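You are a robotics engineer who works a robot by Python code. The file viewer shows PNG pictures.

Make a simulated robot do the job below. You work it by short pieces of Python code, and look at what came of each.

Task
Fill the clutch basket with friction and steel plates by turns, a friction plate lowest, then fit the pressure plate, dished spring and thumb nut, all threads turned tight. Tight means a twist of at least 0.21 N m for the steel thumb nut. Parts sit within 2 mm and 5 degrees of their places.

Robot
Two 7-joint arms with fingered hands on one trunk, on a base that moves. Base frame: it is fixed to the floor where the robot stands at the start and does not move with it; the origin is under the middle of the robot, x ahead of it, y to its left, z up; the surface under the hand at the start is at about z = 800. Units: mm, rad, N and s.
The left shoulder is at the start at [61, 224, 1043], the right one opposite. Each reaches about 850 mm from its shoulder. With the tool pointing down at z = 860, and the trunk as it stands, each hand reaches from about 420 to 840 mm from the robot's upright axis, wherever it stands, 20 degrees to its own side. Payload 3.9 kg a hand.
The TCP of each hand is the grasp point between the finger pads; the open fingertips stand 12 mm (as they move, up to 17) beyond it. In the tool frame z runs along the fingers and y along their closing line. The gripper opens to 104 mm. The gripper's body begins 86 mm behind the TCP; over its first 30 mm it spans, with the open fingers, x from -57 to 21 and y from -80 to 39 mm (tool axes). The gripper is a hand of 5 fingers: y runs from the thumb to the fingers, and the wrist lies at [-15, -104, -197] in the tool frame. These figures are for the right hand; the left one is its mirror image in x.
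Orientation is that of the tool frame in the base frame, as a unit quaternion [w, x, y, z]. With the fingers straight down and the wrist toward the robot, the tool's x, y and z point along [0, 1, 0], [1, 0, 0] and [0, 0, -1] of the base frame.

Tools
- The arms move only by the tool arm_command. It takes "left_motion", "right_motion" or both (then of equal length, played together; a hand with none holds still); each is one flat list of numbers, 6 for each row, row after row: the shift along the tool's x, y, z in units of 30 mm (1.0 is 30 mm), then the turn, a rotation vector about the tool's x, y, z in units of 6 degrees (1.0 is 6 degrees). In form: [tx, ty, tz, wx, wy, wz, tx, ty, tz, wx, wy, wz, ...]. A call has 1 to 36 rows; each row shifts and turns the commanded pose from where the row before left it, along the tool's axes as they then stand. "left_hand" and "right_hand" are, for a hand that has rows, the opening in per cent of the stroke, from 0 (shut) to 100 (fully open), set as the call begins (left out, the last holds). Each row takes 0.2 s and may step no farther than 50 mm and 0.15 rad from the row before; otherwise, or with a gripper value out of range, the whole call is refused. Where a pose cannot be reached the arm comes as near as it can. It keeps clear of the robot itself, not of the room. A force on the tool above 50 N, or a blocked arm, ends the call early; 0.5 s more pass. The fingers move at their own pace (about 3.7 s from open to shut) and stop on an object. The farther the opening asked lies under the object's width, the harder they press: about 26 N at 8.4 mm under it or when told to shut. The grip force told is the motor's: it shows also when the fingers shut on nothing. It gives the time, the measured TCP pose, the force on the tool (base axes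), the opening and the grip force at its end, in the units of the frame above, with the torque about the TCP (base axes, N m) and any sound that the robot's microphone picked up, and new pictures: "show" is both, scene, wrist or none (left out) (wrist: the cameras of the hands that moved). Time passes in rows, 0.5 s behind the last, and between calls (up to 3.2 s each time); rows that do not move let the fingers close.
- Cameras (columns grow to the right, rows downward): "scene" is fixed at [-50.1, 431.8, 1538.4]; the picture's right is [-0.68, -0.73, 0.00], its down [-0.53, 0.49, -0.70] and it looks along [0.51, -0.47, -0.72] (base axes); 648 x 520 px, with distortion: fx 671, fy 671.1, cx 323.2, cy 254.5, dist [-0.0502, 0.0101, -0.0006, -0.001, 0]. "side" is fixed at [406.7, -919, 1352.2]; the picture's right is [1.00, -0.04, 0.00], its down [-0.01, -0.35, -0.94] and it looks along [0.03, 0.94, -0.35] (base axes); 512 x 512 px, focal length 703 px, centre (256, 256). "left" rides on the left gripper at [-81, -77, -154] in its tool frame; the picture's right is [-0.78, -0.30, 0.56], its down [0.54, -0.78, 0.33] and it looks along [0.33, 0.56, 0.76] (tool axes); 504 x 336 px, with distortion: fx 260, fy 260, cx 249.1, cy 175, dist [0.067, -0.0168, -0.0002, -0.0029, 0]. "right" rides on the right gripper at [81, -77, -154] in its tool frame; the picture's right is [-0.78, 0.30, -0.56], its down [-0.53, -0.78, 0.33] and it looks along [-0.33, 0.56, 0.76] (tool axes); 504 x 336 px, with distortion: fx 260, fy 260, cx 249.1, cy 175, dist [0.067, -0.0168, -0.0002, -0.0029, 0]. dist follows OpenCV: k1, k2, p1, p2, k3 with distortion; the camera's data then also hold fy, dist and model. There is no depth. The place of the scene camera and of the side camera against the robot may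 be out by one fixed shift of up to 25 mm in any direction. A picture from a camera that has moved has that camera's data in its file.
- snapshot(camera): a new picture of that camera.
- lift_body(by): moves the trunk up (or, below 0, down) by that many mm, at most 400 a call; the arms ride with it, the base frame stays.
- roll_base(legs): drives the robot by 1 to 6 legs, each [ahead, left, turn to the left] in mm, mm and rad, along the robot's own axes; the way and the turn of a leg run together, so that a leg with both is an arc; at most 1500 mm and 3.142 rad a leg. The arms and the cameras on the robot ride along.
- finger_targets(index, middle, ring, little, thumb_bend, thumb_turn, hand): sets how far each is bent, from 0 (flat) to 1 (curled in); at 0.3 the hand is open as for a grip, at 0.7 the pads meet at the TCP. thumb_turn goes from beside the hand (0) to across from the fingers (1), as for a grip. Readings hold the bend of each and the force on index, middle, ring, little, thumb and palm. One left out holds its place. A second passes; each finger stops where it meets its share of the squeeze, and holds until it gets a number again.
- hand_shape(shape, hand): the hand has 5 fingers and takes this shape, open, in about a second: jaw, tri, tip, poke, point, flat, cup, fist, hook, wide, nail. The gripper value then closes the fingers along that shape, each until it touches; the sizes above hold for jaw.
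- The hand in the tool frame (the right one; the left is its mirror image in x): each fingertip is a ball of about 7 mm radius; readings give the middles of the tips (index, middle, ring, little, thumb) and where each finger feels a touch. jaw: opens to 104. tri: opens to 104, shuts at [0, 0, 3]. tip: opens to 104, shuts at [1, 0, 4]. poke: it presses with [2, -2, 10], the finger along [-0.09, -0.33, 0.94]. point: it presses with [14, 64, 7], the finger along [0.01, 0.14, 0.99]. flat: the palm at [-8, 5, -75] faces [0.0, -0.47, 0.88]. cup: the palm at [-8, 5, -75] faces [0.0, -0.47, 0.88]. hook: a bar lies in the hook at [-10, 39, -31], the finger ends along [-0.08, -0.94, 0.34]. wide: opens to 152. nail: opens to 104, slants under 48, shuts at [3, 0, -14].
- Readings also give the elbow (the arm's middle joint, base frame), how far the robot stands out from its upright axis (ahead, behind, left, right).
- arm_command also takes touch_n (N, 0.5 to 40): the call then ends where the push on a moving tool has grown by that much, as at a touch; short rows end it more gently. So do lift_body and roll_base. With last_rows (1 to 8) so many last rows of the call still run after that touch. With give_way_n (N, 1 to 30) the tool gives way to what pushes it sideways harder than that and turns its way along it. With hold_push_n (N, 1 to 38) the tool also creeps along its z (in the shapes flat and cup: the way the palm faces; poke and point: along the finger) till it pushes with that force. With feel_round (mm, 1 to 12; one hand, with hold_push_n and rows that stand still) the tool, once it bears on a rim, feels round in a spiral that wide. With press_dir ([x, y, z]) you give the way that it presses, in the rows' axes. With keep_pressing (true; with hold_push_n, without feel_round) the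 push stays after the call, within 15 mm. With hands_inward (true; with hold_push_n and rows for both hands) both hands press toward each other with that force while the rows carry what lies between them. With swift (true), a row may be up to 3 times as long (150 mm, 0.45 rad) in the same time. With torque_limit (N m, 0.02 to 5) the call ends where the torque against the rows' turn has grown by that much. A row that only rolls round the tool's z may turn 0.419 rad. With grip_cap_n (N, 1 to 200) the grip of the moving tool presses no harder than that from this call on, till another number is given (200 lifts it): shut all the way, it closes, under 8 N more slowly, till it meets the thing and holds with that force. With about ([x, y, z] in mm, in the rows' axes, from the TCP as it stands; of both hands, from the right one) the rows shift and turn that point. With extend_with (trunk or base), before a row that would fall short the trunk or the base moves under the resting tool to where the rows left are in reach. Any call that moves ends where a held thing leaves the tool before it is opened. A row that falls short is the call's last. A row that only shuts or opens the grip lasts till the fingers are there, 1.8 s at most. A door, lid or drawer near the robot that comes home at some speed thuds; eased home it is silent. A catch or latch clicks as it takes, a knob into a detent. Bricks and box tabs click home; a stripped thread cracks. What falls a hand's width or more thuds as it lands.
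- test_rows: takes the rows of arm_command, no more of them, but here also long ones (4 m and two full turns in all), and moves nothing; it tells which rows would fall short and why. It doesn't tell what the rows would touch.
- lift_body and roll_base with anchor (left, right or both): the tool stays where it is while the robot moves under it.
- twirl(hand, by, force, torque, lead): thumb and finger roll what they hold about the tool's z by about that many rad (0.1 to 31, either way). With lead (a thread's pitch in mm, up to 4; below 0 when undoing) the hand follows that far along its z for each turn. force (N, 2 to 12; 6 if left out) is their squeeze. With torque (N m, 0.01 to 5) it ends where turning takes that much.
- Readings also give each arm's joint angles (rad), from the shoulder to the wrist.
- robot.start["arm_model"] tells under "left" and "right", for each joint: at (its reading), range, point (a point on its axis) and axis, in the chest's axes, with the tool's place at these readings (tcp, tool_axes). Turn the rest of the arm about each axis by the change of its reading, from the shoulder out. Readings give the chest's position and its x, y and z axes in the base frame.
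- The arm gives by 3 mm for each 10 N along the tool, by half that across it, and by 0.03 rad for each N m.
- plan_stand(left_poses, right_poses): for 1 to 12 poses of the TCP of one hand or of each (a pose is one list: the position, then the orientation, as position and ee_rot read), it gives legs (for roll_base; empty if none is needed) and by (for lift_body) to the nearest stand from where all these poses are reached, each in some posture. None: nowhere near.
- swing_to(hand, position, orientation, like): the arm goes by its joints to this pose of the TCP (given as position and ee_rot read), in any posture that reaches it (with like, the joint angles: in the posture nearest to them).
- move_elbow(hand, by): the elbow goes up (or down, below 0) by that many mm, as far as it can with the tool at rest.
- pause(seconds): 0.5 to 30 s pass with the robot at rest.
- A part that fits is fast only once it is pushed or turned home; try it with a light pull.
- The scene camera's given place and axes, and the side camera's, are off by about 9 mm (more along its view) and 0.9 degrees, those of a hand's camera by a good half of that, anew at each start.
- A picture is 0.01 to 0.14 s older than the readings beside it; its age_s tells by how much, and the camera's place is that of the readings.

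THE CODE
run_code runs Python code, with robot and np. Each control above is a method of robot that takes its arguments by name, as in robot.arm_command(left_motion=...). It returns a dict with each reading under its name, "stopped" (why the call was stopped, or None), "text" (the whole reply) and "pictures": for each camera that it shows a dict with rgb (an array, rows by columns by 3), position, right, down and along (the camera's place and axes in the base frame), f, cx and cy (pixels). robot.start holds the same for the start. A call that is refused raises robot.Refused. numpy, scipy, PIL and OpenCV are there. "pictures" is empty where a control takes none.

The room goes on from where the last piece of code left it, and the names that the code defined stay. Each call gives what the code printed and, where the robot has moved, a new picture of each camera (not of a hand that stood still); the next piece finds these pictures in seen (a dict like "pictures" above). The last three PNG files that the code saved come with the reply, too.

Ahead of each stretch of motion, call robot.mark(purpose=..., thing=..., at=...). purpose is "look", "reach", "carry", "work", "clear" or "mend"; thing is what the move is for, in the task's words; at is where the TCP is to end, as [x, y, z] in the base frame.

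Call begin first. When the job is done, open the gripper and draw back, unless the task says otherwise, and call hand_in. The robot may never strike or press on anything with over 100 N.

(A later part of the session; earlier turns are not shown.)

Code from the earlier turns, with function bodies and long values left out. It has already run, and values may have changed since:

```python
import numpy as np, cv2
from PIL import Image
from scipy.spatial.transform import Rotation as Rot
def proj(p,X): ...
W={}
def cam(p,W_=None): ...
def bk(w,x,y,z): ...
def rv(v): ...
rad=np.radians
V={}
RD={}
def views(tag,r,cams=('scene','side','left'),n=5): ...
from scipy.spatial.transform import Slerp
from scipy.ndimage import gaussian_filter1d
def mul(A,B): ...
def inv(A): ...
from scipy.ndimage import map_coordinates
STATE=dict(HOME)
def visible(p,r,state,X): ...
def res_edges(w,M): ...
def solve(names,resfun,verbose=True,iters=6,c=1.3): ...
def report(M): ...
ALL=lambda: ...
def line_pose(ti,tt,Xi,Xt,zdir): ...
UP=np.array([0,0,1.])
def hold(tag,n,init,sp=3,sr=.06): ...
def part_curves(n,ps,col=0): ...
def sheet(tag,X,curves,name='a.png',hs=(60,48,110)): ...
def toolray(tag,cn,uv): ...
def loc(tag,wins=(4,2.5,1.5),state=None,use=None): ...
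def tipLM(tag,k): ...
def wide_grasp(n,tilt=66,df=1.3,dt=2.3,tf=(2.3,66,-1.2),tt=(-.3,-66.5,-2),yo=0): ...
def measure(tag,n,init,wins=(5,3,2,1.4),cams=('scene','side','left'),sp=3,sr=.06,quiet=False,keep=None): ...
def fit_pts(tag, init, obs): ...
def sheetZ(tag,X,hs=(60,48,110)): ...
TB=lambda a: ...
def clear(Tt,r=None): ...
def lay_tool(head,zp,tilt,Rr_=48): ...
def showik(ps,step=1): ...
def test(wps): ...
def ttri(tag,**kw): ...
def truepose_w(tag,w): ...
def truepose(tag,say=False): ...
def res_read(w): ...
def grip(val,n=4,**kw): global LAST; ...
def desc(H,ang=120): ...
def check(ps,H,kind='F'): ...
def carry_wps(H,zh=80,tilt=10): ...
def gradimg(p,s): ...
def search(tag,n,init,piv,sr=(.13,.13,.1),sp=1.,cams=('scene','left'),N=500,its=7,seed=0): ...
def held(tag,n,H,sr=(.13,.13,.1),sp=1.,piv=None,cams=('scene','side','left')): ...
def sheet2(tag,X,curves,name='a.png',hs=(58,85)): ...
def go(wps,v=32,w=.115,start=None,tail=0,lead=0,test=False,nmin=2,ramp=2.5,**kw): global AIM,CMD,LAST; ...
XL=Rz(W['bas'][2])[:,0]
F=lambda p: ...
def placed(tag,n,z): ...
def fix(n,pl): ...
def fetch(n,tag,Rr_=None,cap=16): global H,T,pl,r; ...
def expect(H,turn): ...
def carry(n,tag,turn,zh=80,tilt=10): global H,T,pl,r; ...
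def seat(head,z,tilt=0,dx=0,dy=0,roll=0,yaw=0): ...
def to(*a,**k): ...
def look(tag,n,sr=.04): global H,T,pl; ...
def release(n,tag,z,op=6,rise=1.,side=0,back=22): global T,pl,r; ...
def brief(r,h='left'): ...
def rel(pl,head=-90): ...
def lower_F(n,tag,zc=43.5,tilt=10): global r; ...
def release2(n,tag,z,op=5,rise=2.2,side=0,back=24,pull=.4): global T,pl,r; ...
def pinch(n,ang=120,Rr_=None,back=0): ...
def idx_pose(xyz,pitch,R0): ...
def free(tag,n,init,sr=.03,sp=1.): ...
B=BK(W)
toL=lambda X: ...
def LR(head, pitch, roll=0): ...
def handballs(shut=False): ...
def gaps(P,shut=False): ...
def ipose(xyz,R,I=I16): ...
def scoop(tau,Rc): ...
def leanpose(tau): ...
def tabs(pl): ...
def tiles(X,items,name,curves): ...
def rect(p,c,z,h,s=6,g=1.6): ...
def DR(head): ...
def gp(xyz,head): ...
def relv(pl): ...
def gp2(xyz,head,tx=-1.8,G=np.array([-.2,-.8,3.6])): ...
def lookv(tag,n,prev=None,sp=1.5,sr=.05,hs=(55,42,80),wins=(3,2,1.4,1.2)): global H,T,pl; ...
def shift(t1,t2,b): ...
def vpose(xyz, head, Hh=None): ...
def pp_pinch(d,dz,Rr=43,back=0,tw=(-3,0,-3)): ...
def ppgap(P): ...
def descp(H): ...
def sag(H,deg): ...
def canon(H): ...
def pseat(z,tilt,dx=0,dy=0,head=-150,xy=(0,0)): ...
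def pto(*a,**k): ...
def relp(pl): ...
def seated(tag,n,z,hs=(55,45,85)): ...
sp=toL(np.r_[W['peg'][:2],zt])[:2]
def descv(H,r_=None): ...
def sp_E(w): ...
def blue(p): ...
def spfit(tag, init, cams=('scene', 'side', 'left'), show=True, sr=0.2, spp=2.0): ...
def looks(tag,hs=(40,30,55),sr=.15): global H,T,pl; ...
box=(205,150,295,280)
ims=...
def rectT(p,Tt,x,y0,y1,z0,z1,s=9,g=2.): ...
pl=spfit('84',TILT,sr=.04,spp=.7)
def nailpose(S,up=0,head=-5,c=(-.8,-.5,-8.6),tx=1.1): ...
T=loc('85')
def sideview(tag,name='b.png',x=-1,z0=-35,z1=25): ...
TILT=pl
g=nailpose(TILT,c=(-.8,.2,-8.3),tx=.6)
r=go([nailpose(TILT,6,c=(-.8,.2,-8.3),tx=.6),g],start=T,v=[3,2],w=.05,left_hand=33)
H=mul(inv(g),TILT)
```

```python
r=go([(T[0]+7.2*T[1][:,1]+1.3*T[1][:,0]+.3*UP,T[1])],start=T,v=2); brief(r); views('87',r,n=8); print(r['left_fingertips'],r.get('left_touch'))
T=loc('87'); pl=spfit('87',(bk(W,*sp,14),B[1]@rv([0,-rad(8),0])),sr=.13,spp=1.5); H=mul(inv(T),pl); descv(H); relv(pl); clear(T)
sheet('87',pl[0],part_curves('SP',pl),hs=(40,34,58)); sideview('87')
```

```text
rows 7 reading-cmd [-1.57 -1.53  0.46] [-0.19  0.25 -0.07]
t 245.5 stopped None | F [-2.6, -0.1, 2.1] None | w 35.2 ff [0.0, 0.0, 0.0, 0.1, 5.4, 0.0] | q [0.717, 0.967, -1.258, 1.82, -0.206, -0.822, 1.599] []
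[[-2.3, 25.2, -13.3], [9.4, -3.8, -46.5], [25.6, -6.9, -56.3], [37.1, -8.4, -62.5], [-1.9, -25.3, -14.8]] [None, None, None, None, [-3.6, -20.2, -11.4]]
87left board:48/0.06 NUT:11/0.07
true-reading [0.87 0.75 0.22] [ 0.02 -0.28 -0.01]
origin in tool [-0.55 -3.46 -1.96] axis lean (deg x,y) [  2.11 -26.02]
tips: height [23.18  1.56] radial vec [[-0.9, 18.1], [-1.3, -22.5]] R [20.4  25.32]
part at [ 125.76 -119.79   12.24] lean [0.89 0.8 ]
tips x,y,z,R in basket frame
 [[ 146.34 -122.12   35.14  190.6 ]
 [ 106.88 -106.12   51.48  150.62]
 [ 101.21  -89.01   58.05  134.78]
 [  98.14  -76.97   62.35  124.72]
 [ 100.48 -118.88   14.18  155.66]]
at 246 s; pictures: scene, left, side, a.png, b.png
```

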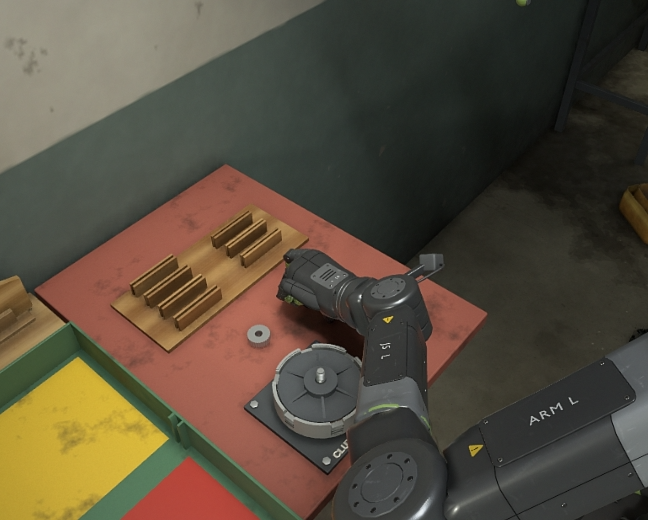

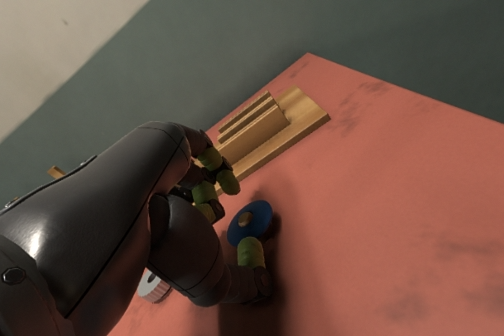

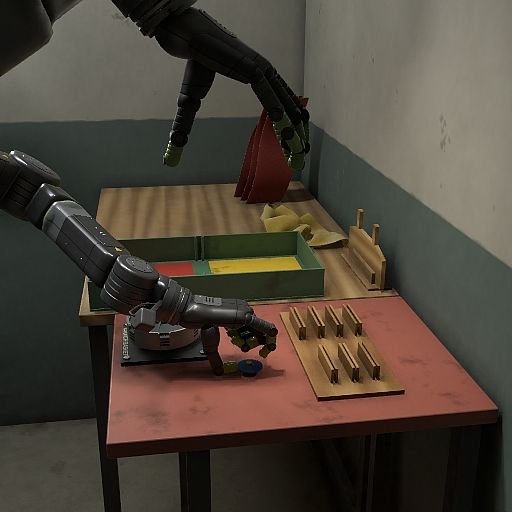

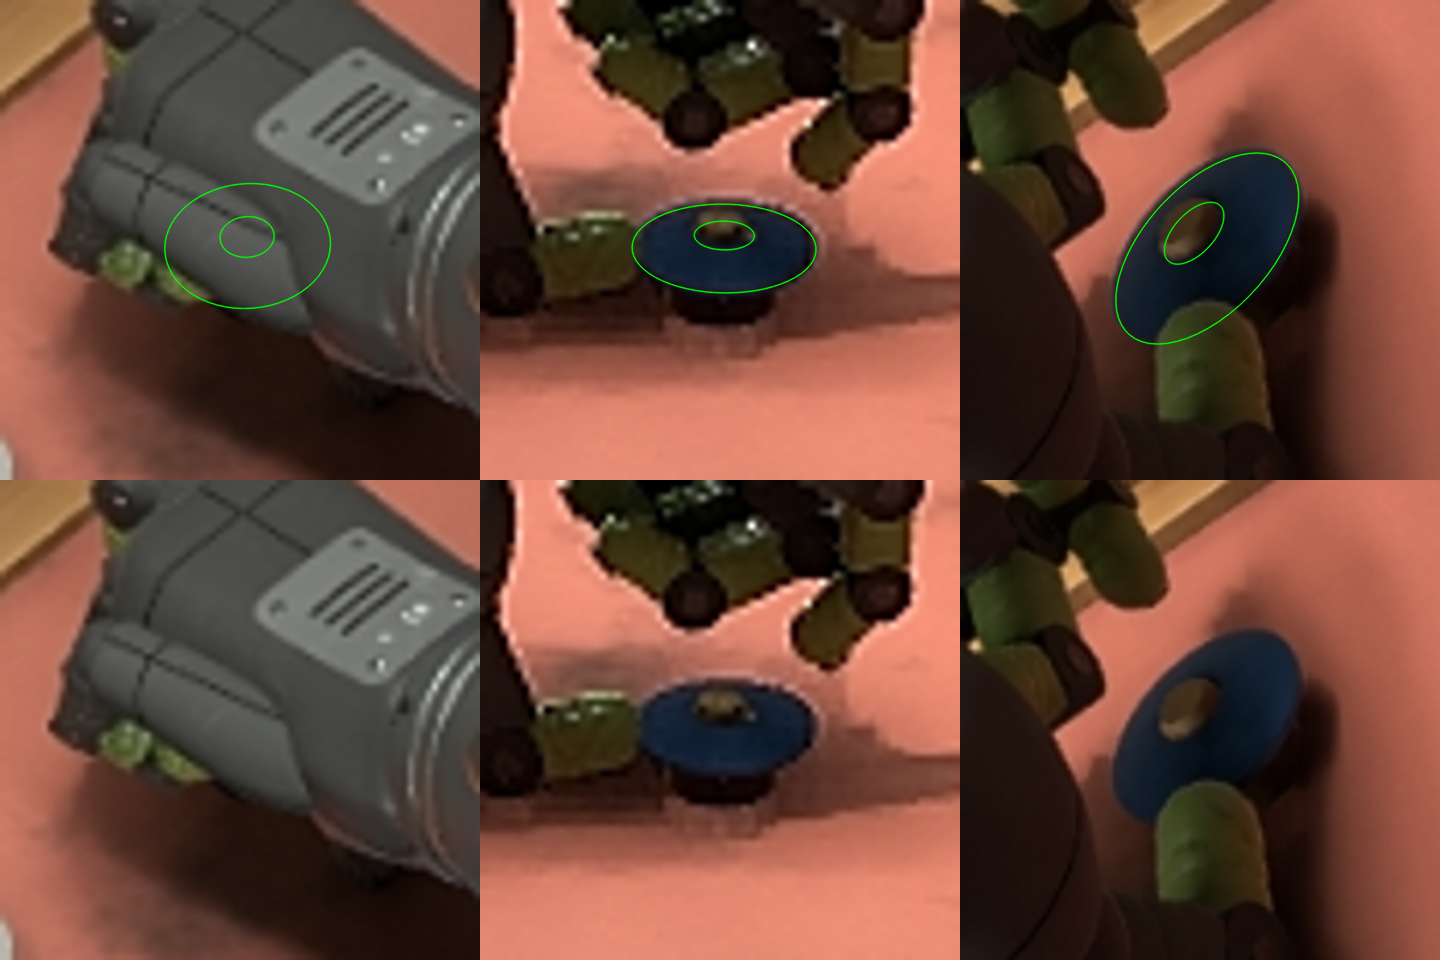

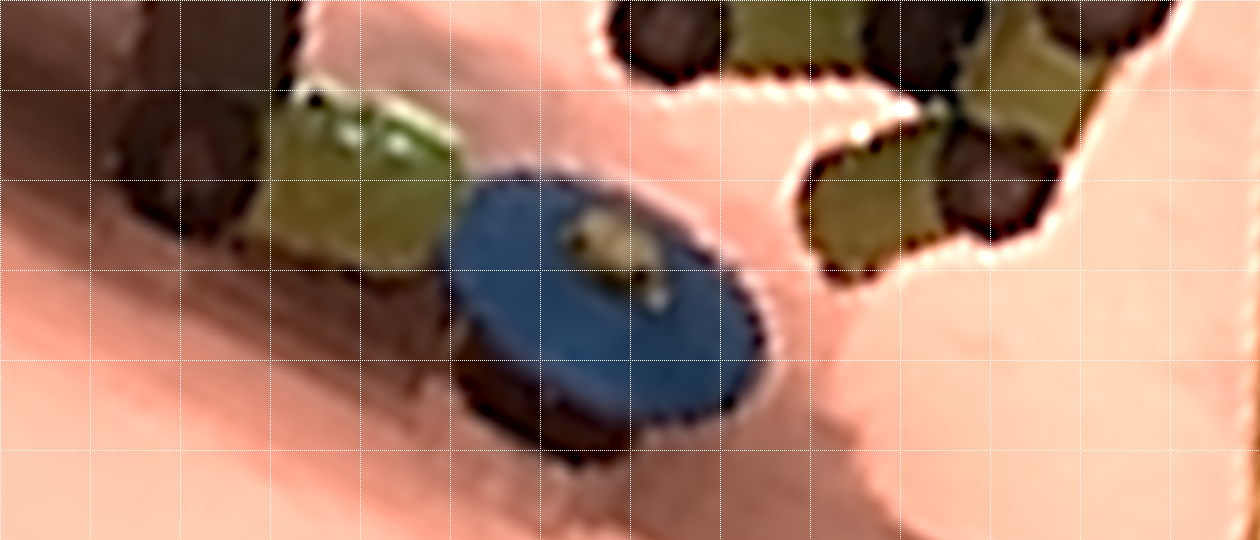

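```python
FLAT=(bk(W,sp[0]+.3,sp[1],12.9),np.eye(3))
g=nailpose(FLAT,c=(-1.8,0.1,-9.1),tx=0); sl=Slerp([0,1],Rot.from_matrix([T[1],g[1]]))
th=np.array([-1.5,-25.3,-15]); p_0=T[0]+T[1]@th; p_1=g[0]+g[1]@th
wps=[((1-s)*p_0+s*p_1-sl(s).as_matrix()@th,sl(s).as_matrix()) for s in (.33,.66,1)]
print(toL(p_0),toL(p_1))
r=go(wps,start=T,v=4,w=.08,lead=1,left_hand=38); brief(r); views('88',r,n=8); print(r['left_fingertips'],r.get('left_touch'))
H=mul(inv(g),FLAT); e=looks('88',sr=.04,hs=(40,34,58)); sideview('88')
```

```text
[ 100.43 -118.46   14.34] [  99.97 -117.31   18.8 ]
rows 10 reading-cmd [-0.24 -1.97  1.14] [-0.09  0.05  0.17]
t 248.9 stopped None | F [0.2, 0.2, 0.1] None | w 39.9 ff [0.0, 0.1, 0.0, 0.1, 0.0, 0.0] | q [1.012, 0.902, -1.368, 1.686, 0.611, -0.962, 1.066] []
[[-2.6, 27.0, -14.5], [9.4, -3.8, -46.5], [25.6, -6.9, -56.3], [37.1, -8.4, -62.5], [-0.6, -28.0, -14.0]] None
88left board:50/0.08 NUT:11/0.10
true-reading [ 1.56  1.87 -0.46] [-0.26 -0.37 -0.09]
origin in tool [-2.65 -1.54 -8.81] axis lean (deg x,y) [-0.22  0.45]
tips: height [5.47 5.41] radial vec [[0.0, 28.6], [2.0, -26.4]] R [28.59 26.49]
part at [ 125.58 -120.04   12.61] lean [-0.69  0.46]
at 249 s; pictures: scene, left, side, a.png, b.png
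```

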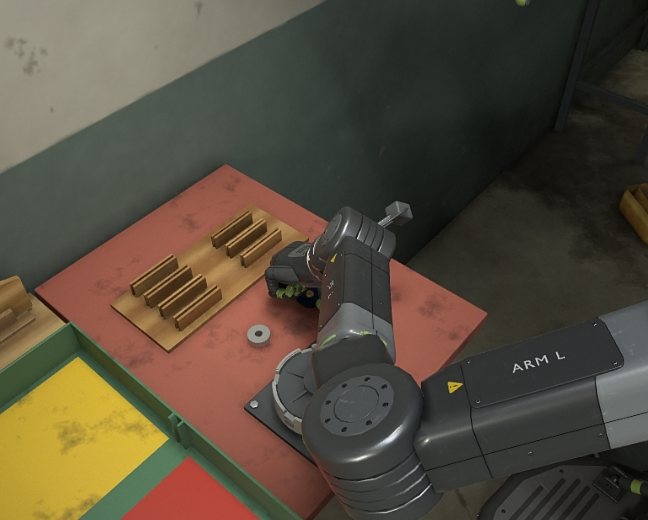

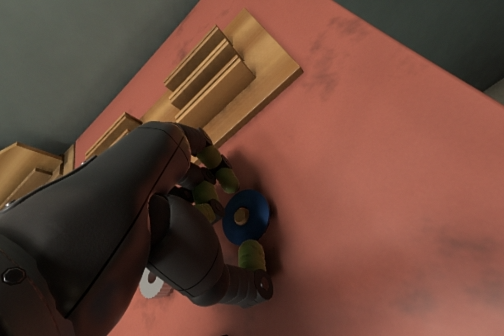

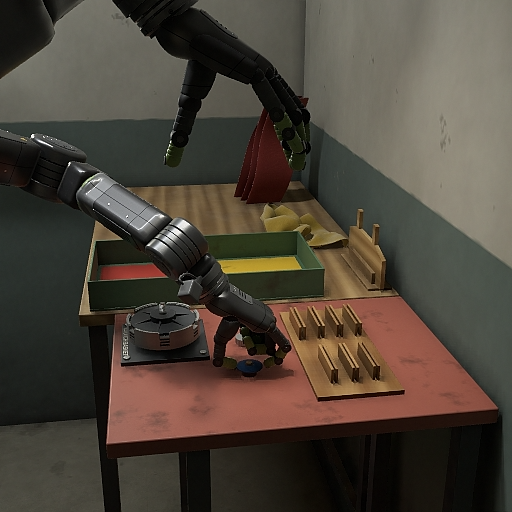

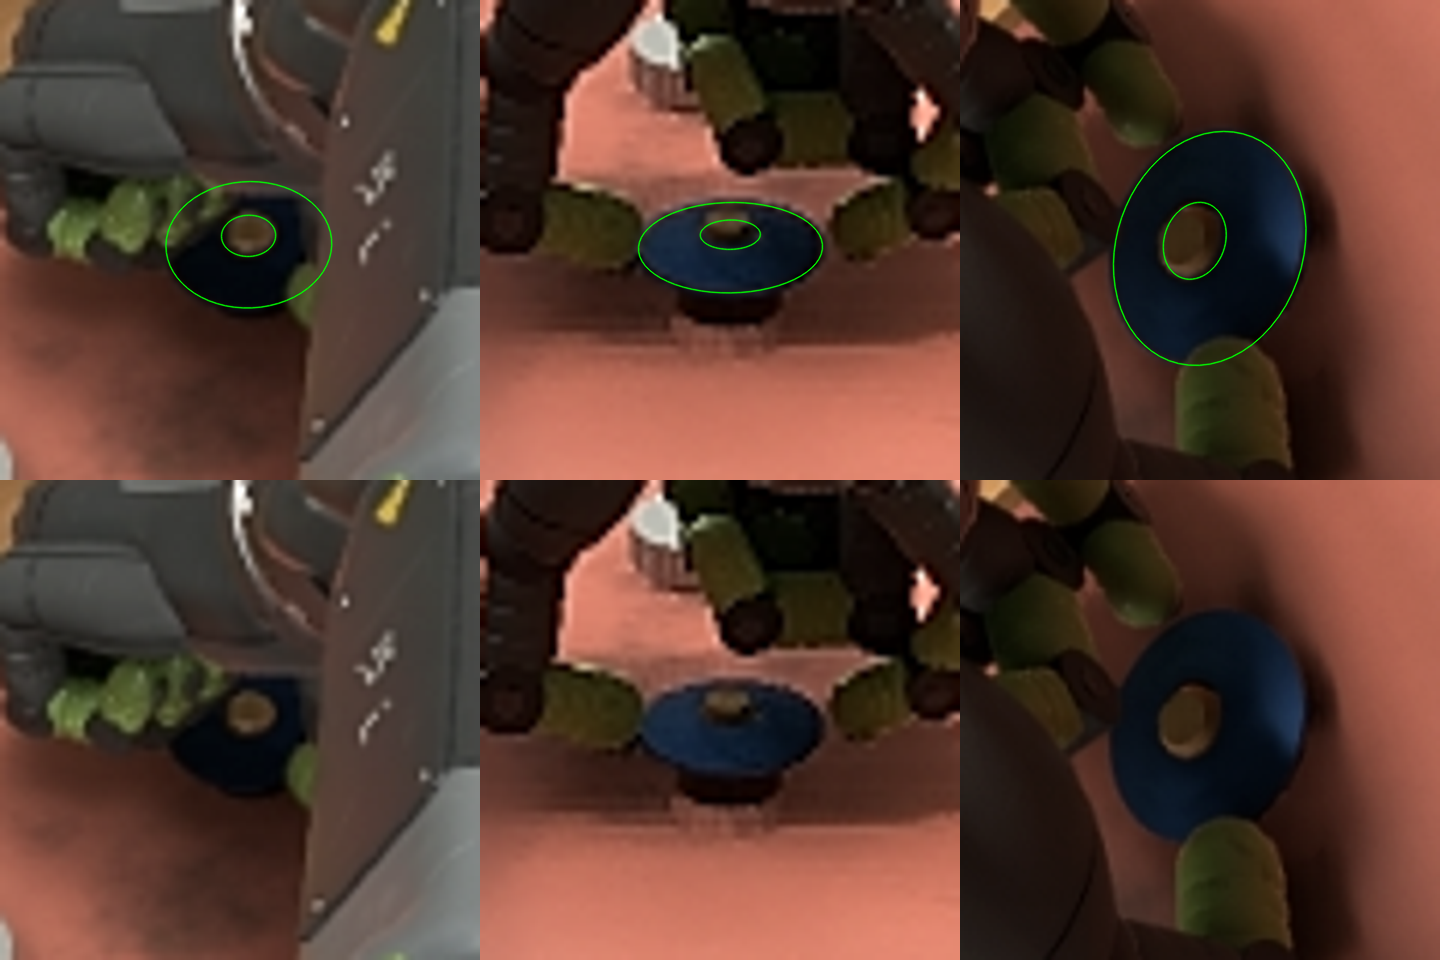

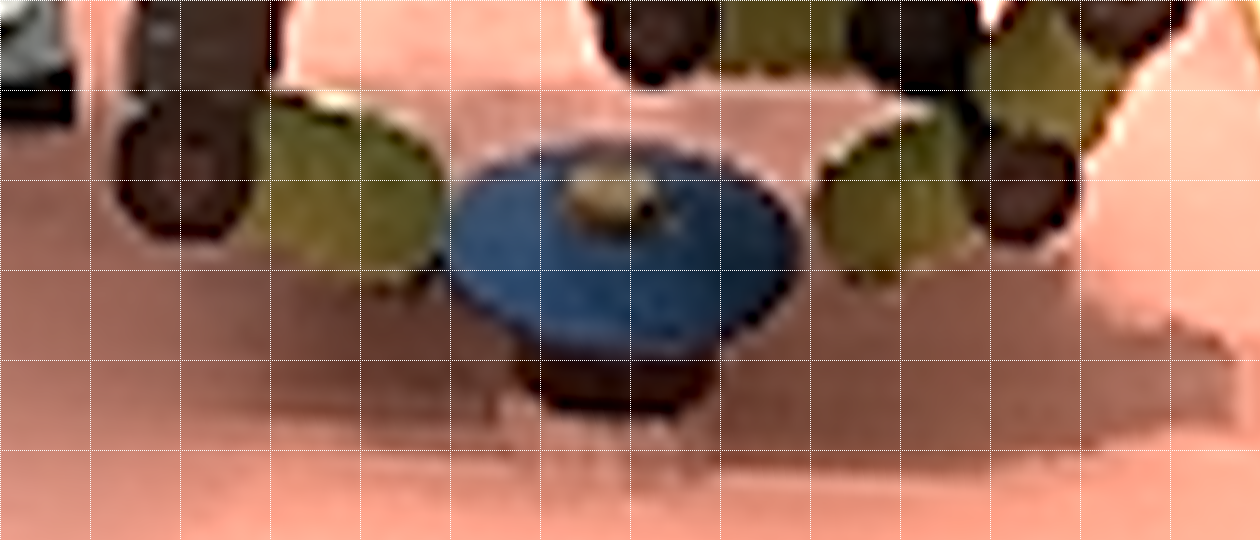

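```python
r=go([(T[0]+T[1]@[-.3,-1.8,.3],T[1])],start=T,v=2); 
H=(H[0]+[.3,1.8,-.3],H[1])
r=grip(0,2,grip_cap_n=5); brief(r); views('89',r,n=8); print(r['left_fingertips'],r.get('left_touch'),r['left_finger_force'])
e=looks('89',sr=.1,hs=(40,34,58)); sideview('89')
```

```text
rows 2 reading-cmd [ 1.15 -2.01  1.04] [-0.09 -0.11  0.33]
t 250.9 stopped None | F [-1.8, 0.3, 2.7] [-0.34, 0.07, 1.26] | w 31.5 ff [5.6, 0.0, 0.0, 0.1, 7.2, 0.0] | q [1.011, 0.902, -1.368, 1.689, 0.607, -0.965, 1.068] []
[[-2.3, 22.0, -14.1], [8.6, -4.0, -54.2], [25.4, -5.9, -62.5], [36.1, -8.1, -66.6], [-2.2, -23.8, -14.6]] [[-0.6, 18.5, -10.2], None, None, None, [-3.8, -19.6, -10.7]] 4.9
89left board:51/0.07 NUT:10/0.08
true-reading [ 0.87 -0.6  -0.73] [-0.18  0.02 -0.18]
origin in tool [-2.44 -0.71 -8.  ] axis lean (deg x,y) [-0.46  0.48]
tips: height [5.91 6.8 ] radial vec [[0.1, 22.8], [0.2, -23.0]] R [22.76 23.04]
part at [ 125.72 -120.31   12.43] lean [-0.5   0.61]
at 251 s; pictures: scene, left, side, a.png, b.png
```

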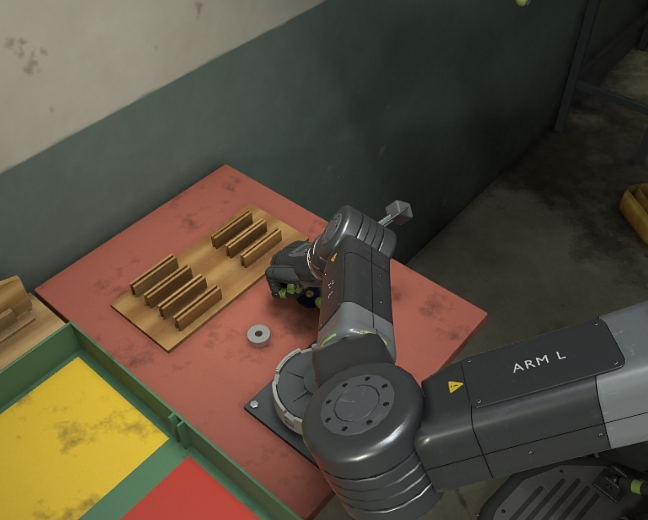

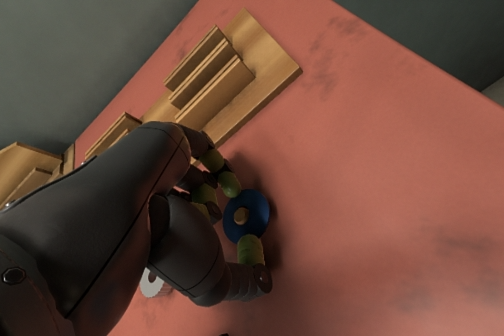

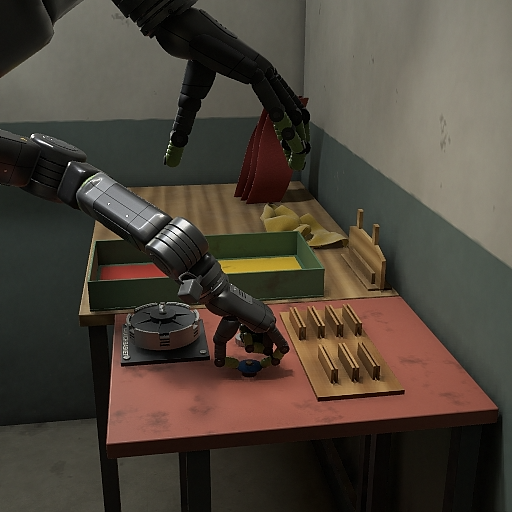

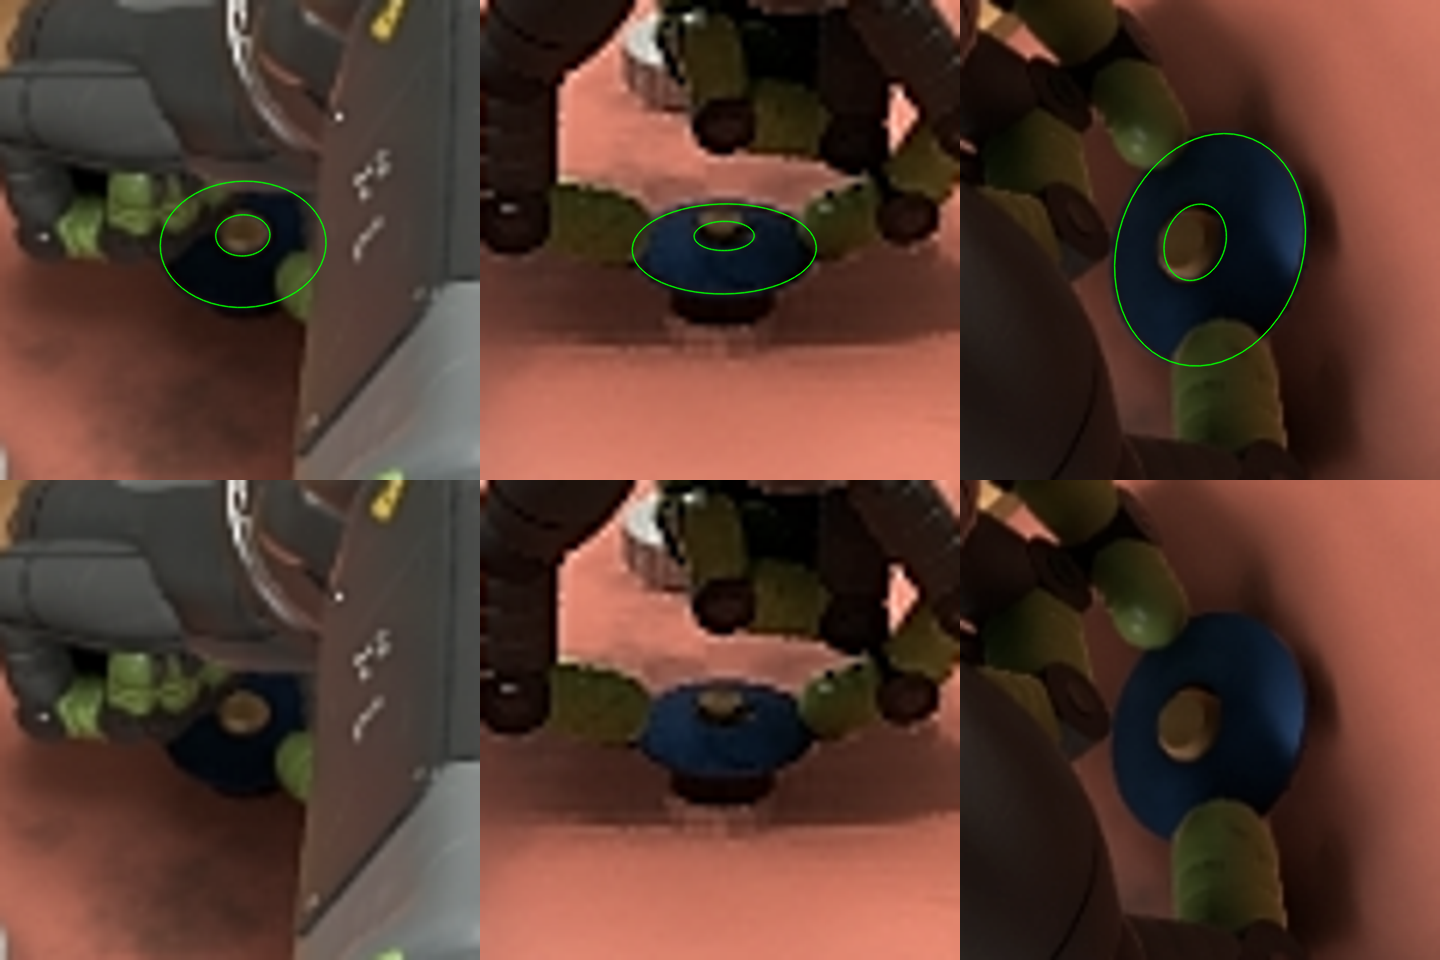

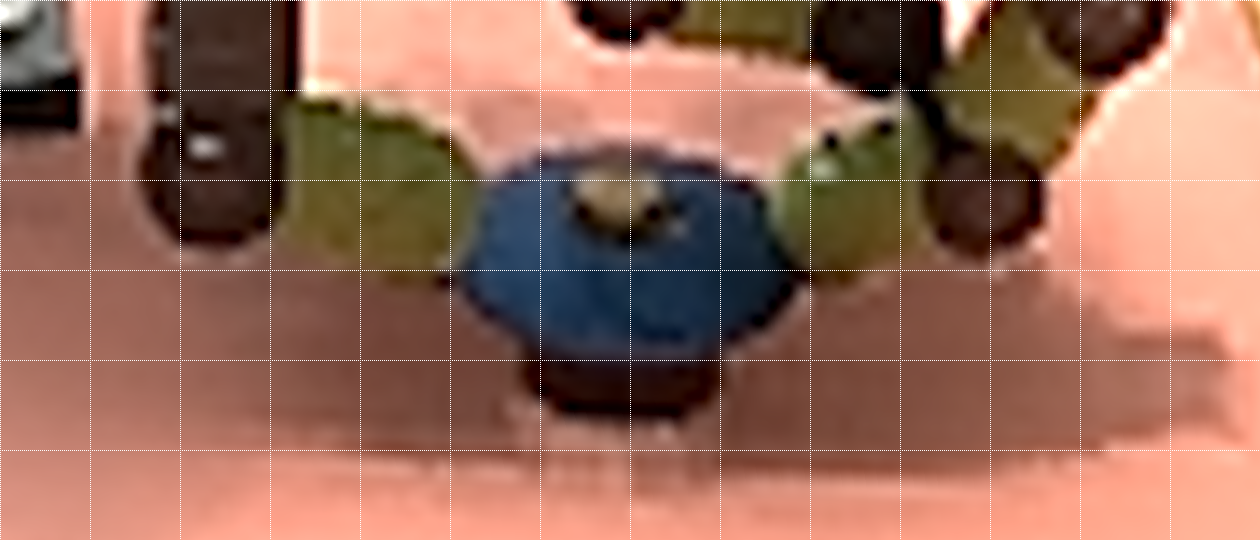

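```python
robot.mark(purpose='carry',thing='dished spring',at=F(bk(W,0,0,50)))
r=go([(T[0]+4.5*UP-.5*XL,T[1])],start=T,v=2.2); print(r['left_fingertips'],r.get('left_touch'),r['left_finger_force'])
H=(H[0]+[0,0,1.5],H[1]); e=looks('90',sr=.1,hs=(40,34,58)); sideview('90')
```

```text
rows 5 reading-cmd [ 0.84  0.57 -0.46] [-0.09  0.05  0.33]
[[-1.4, 22.8, -14.0], [8.7, -3.2, -57.6], [25.2, -5.9, -63.6], [36.2, -6.3, -69.2], [-2.2, -23.8, -14.6]] [[-0.4, 18.1, -9.4], None, None, None, [-4.1, -18.5, -9.1]] 4.9
t 252.1 stopped None | F [-0.5, 0.2, -0.4] None | w 31.2 ff [7.2, 0.1, 0.0, 0.1, 6.6, 0.0] | q [1.042, 0.911, -1.401, 1.702, 0.618, -0.965, 1.086] []
90left board:50/0.06 NUT:9/0.03
true-reading [ 1.34 -0.45  0.83] [-0.23 -0.12 -0.19]
origin in tool [-2.48 -0.19 -7.65] axis lean (deg x,y) [-0.63 -0.52]
tips: height [6.57 6.74] radial vec [[1.0, 22.9], [0.2, -23.7]] R [22.95 23.67]
part at [ 125.54 -120.05   15.35] lean [0.55 0.74]
at 252 s; pictures: scene, left, side, a.png, b.png
```

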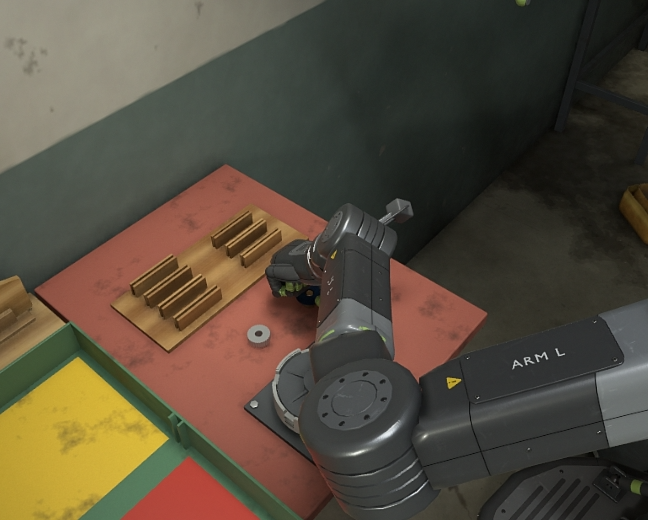

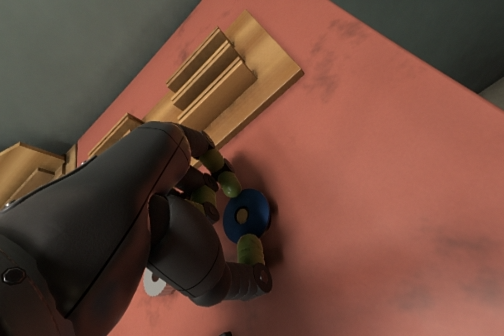

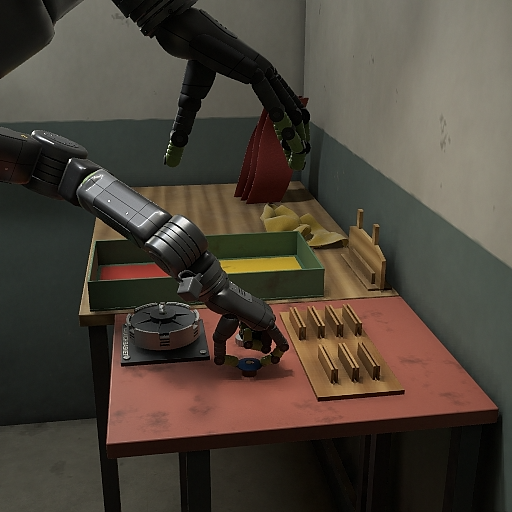

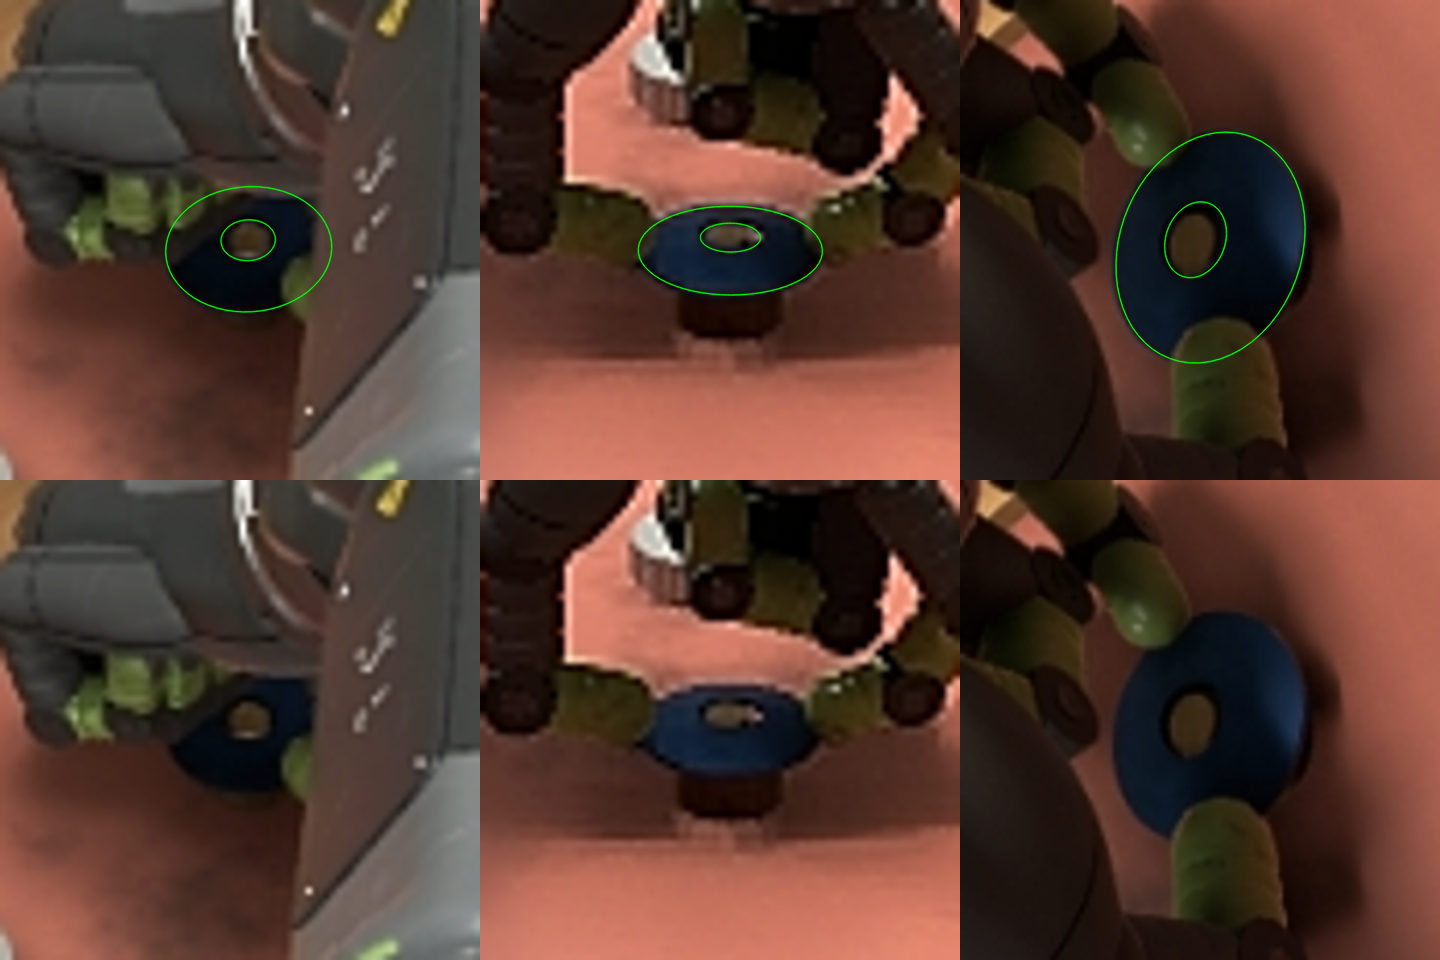

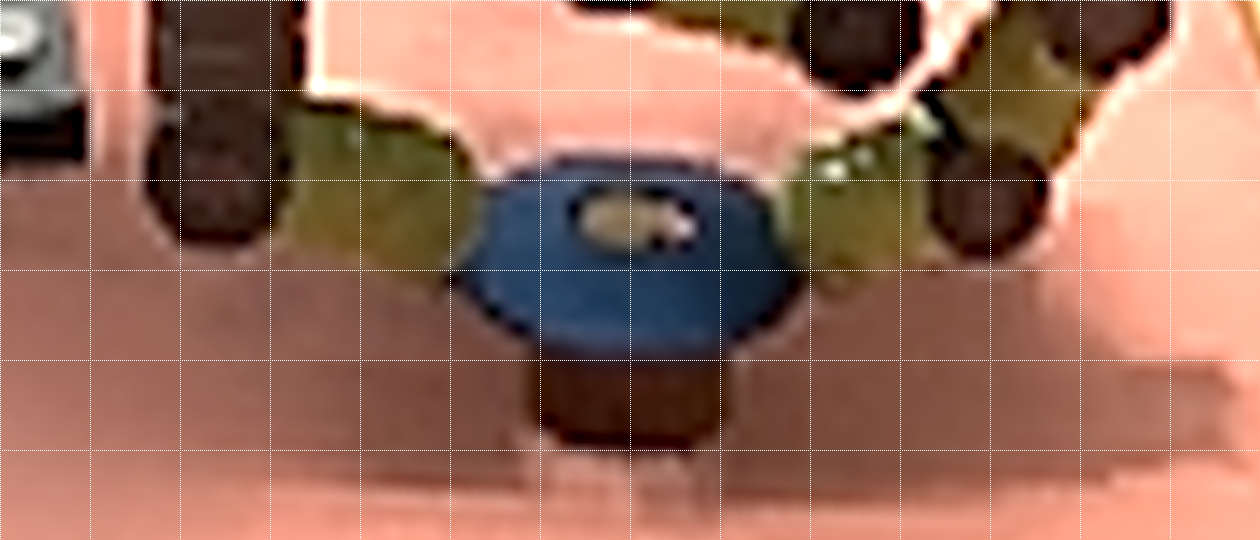

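```python
r=go([(T[0]+7*UP,T[1])],start=T,v=4); print(r['left_fingertips'],r.get('left_touch'),r['left_finger_force'])
e=looks('91',sr=.04,hs=(40,34,58))
def outline(tag):
    p=V[tag]['left']; q=cam(p); Tt=truepose(tag); c,R=mul(Tt,Href); a=np.linspace(0,2*np.pi,72,endpoint=False); U=np.c_[np.cos(a),np.sin(a),0*a]
    uv=proj(q,c+(U*19.94)@R.T); t=np.roll(uv,-1,0)-np.roll(uv,1,0); n=np.c_[t[:,1],-t[:,0]]/np.linalg.norm(t,axis=1)[:,None]; n*=np.sign(((uv-uv.mean(0))*n).sum())
    s=np.arange(-4,4.01,.1); Uv=uv[:,None]+n[:,None]*s[None,:,None]; pr=map_coordinates(p['f32'][...,0],[Uv[...,1],Uv[...,0]],order=3); g=gaussian_filter1d(pr,4,axis=1,order=1)
    return np.where(g.max(1)>1.2,s[g.argmax(1)],np.nan),n
Href=H
o={t:outline(t) for t in ('89','90','91')}
for a,b in(('89','90'),('90','91')):
    d=o[b][0]-o[a][0]; m=np.isfinite(d)&(np.abs(d)<1.5); A=np.c_[o[a][1],np.ones(72)][m]; print(a,b,m.sum(),np.linalg.lstsq(A,d[m],rcond=None)[0],'index',shift(a,b,(215,165,240,190)),'thumb',shift(a,b,(238,245,266,275)))
```

```text
rows 4 reading-cmd [ 1.63 -0.79  2.04] [-0.09 -0.11  0.33]
[[-1.4, 22.8, -14.0], [8.7, -3.2, -57.6], [25.2, -5.9, -63.6], [36.2, -6.3, -69.2], [-2.2, -23.8, -14.6]] [[-1.4, 17.5, -9.1], None, None, None, [-3.8, -18.9, -8.6]] 4.9
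t 253.4 stopped None | F [-0.5, -0.4, -0.6] None | w 31.2 ff [7.2, 0.1, 0.1, 0.0, 6.6, 0.0] | q [1.054, 0.918, -1.395, 1.716, 0.632, -0.981, 1.079] []
91left base:1/0.10 board:50/0.07 NUT:10/0.05
true-reading [ 0.51  0.6  -0.94] [-0.2   0.01 -0.2 ]
origin in tool [-2.46 -0.21 -7.67] axis lean (deg x,y) [-0.3  -1.79]
tips: height [7.06 6.19] radial vec [[1.0, 22.8], [0.2, -23.8]] R [22.82 23.8 ]
part at [ 125.46 -120.37   23.1 ] lean [1.76 0.27]
89 90 42 [ 0.11 -0.24 -0.12] index (array([ 0.  , -0.38]), 0.94) thumb (array([-0.12, -0.38]), 0.99)
90 91 48 [-0.01 -0.02 -0.03] index (array([0.  , 0.25]), 0.96) thumb (array([0.12, 0.  ]), 0.96)
at 253 s; pictures: scene, left, side, a.png
```

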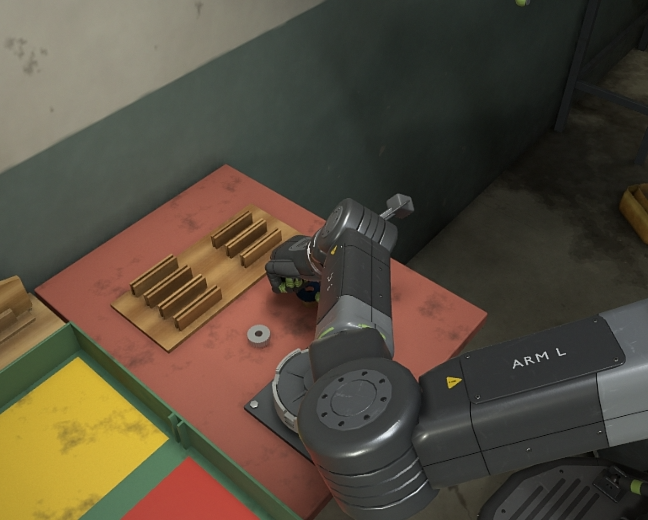

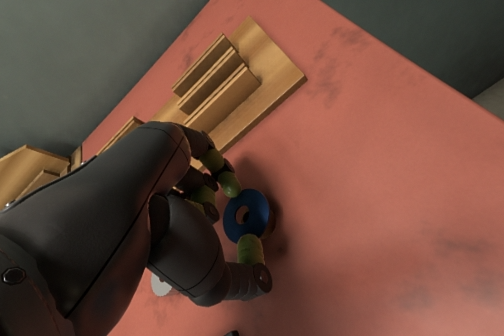

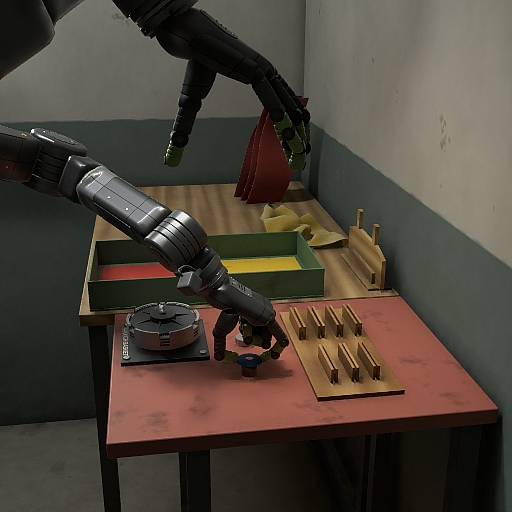

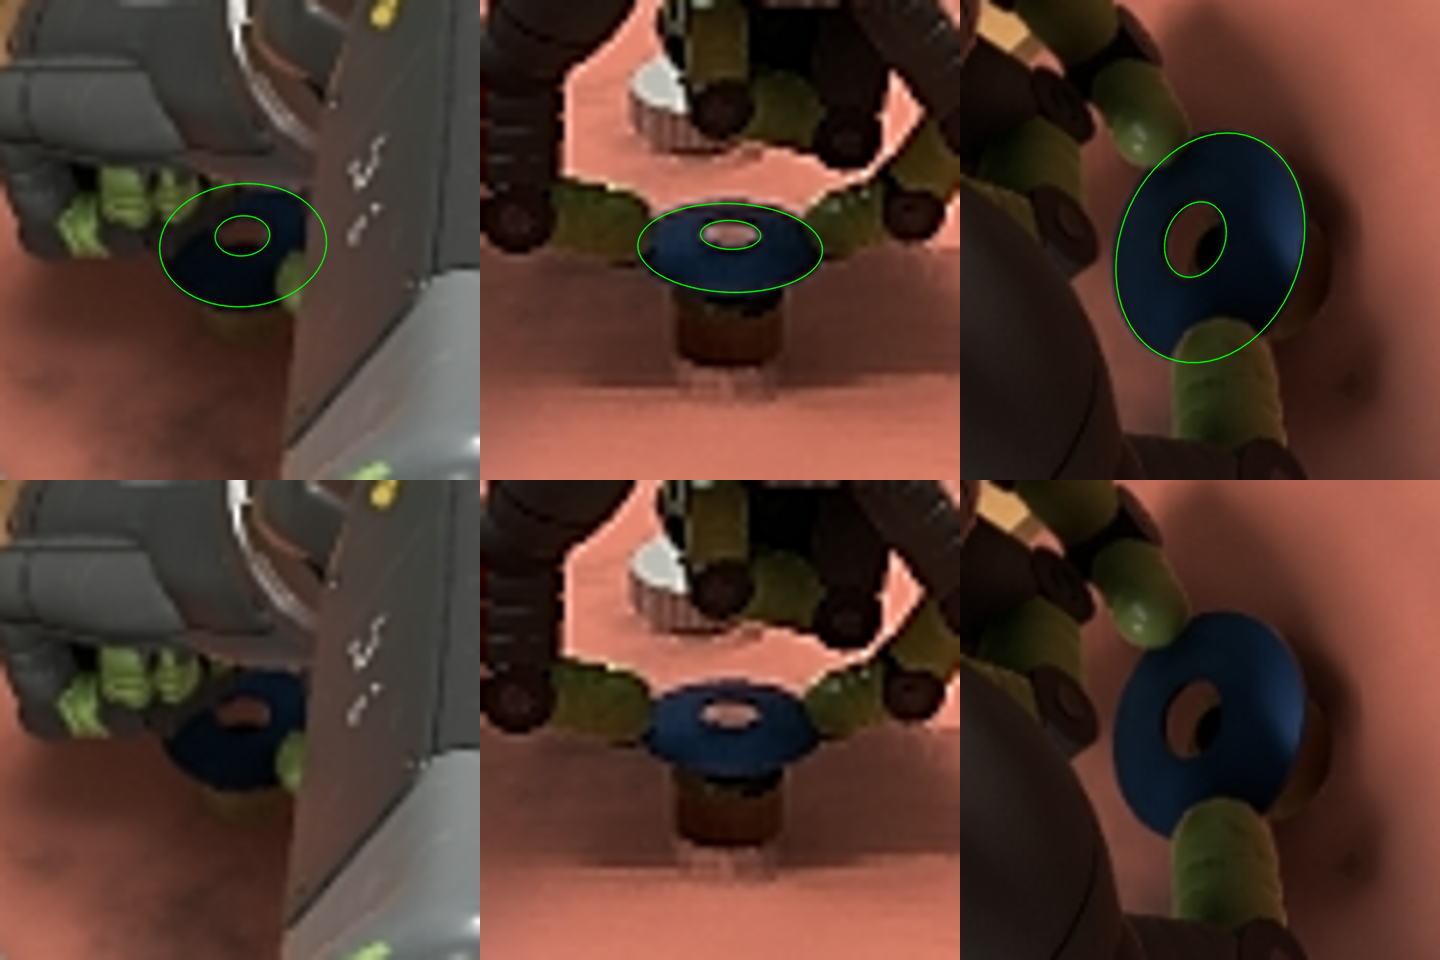

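```python
H=(H[0],rv([rad(-.8),0,0])@H[1]); descv(H)
wps=[vpose((119,-113,50),-3),vpose((70,-66,85),5),vpose((8,-9,86),14),vpose((0,0,77),15)]
r=go(wps,start=T,v=[14,22,22,10],ramp=3); print(r['left_fingertips'],r.get('left_touch'),r['left_finger_force'])
e=looks('92',sr=.04,hs=(40,34,70))
```

```text
origin in tool [-2.46 -0.21 -7.67] axis lean (deg x,y) [-0.3  -0.99]
tips: height [6.74 6.53] radial vec [[1.0, 22.9], [0.2, -23.7]] R [22.92 23.71]
rows 14 reading-cmd [0.57 0.45 0.56] [ 0.24  0.2  -0.12]
[[-1.4, 22.8, -14.0], [8.7, -3.2, -57.6], [25.2, -5.9, -63.6], [36.2, -6.3, -69.2], [-2.2, -23.8, -14.6]] [[-1.4, 18.7, -9.4], None, None, None, [-4.4, -18.5, -9.0]] 4.9
t 256.7 stopped None | F [-0.2, 0.4, -0.9] None | w 31.2 ff [7.2, 0.0, 0.0, 0.1, 6.5, 0.0] | q [0.925, 1.41, -1.325, 2.232, 0.534, -1.168, 1.461] []
92left basket:116/0.16 base:54/0.13 board:68/0.10 NUT:42/0.09 F1:17/0.41 PP:31/0.29
true-reading [ 1.28 -0.35 -0.86] [-0.09 -0.32 -0.14]
origin in tool [-2.83 -0.67 -8.39] axis lean (deg x,y) [ 4.47 -0.94]
tips: height [5.86 5.76] radial vec [[1.9, 23.4], [1.1, -23.2]] R [23.45 23.25]
part at [-0.32 -0.24 77.04] lean [ 1.08 -5.06]
at 257 s; pictures: scene, left, side, a.png
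```

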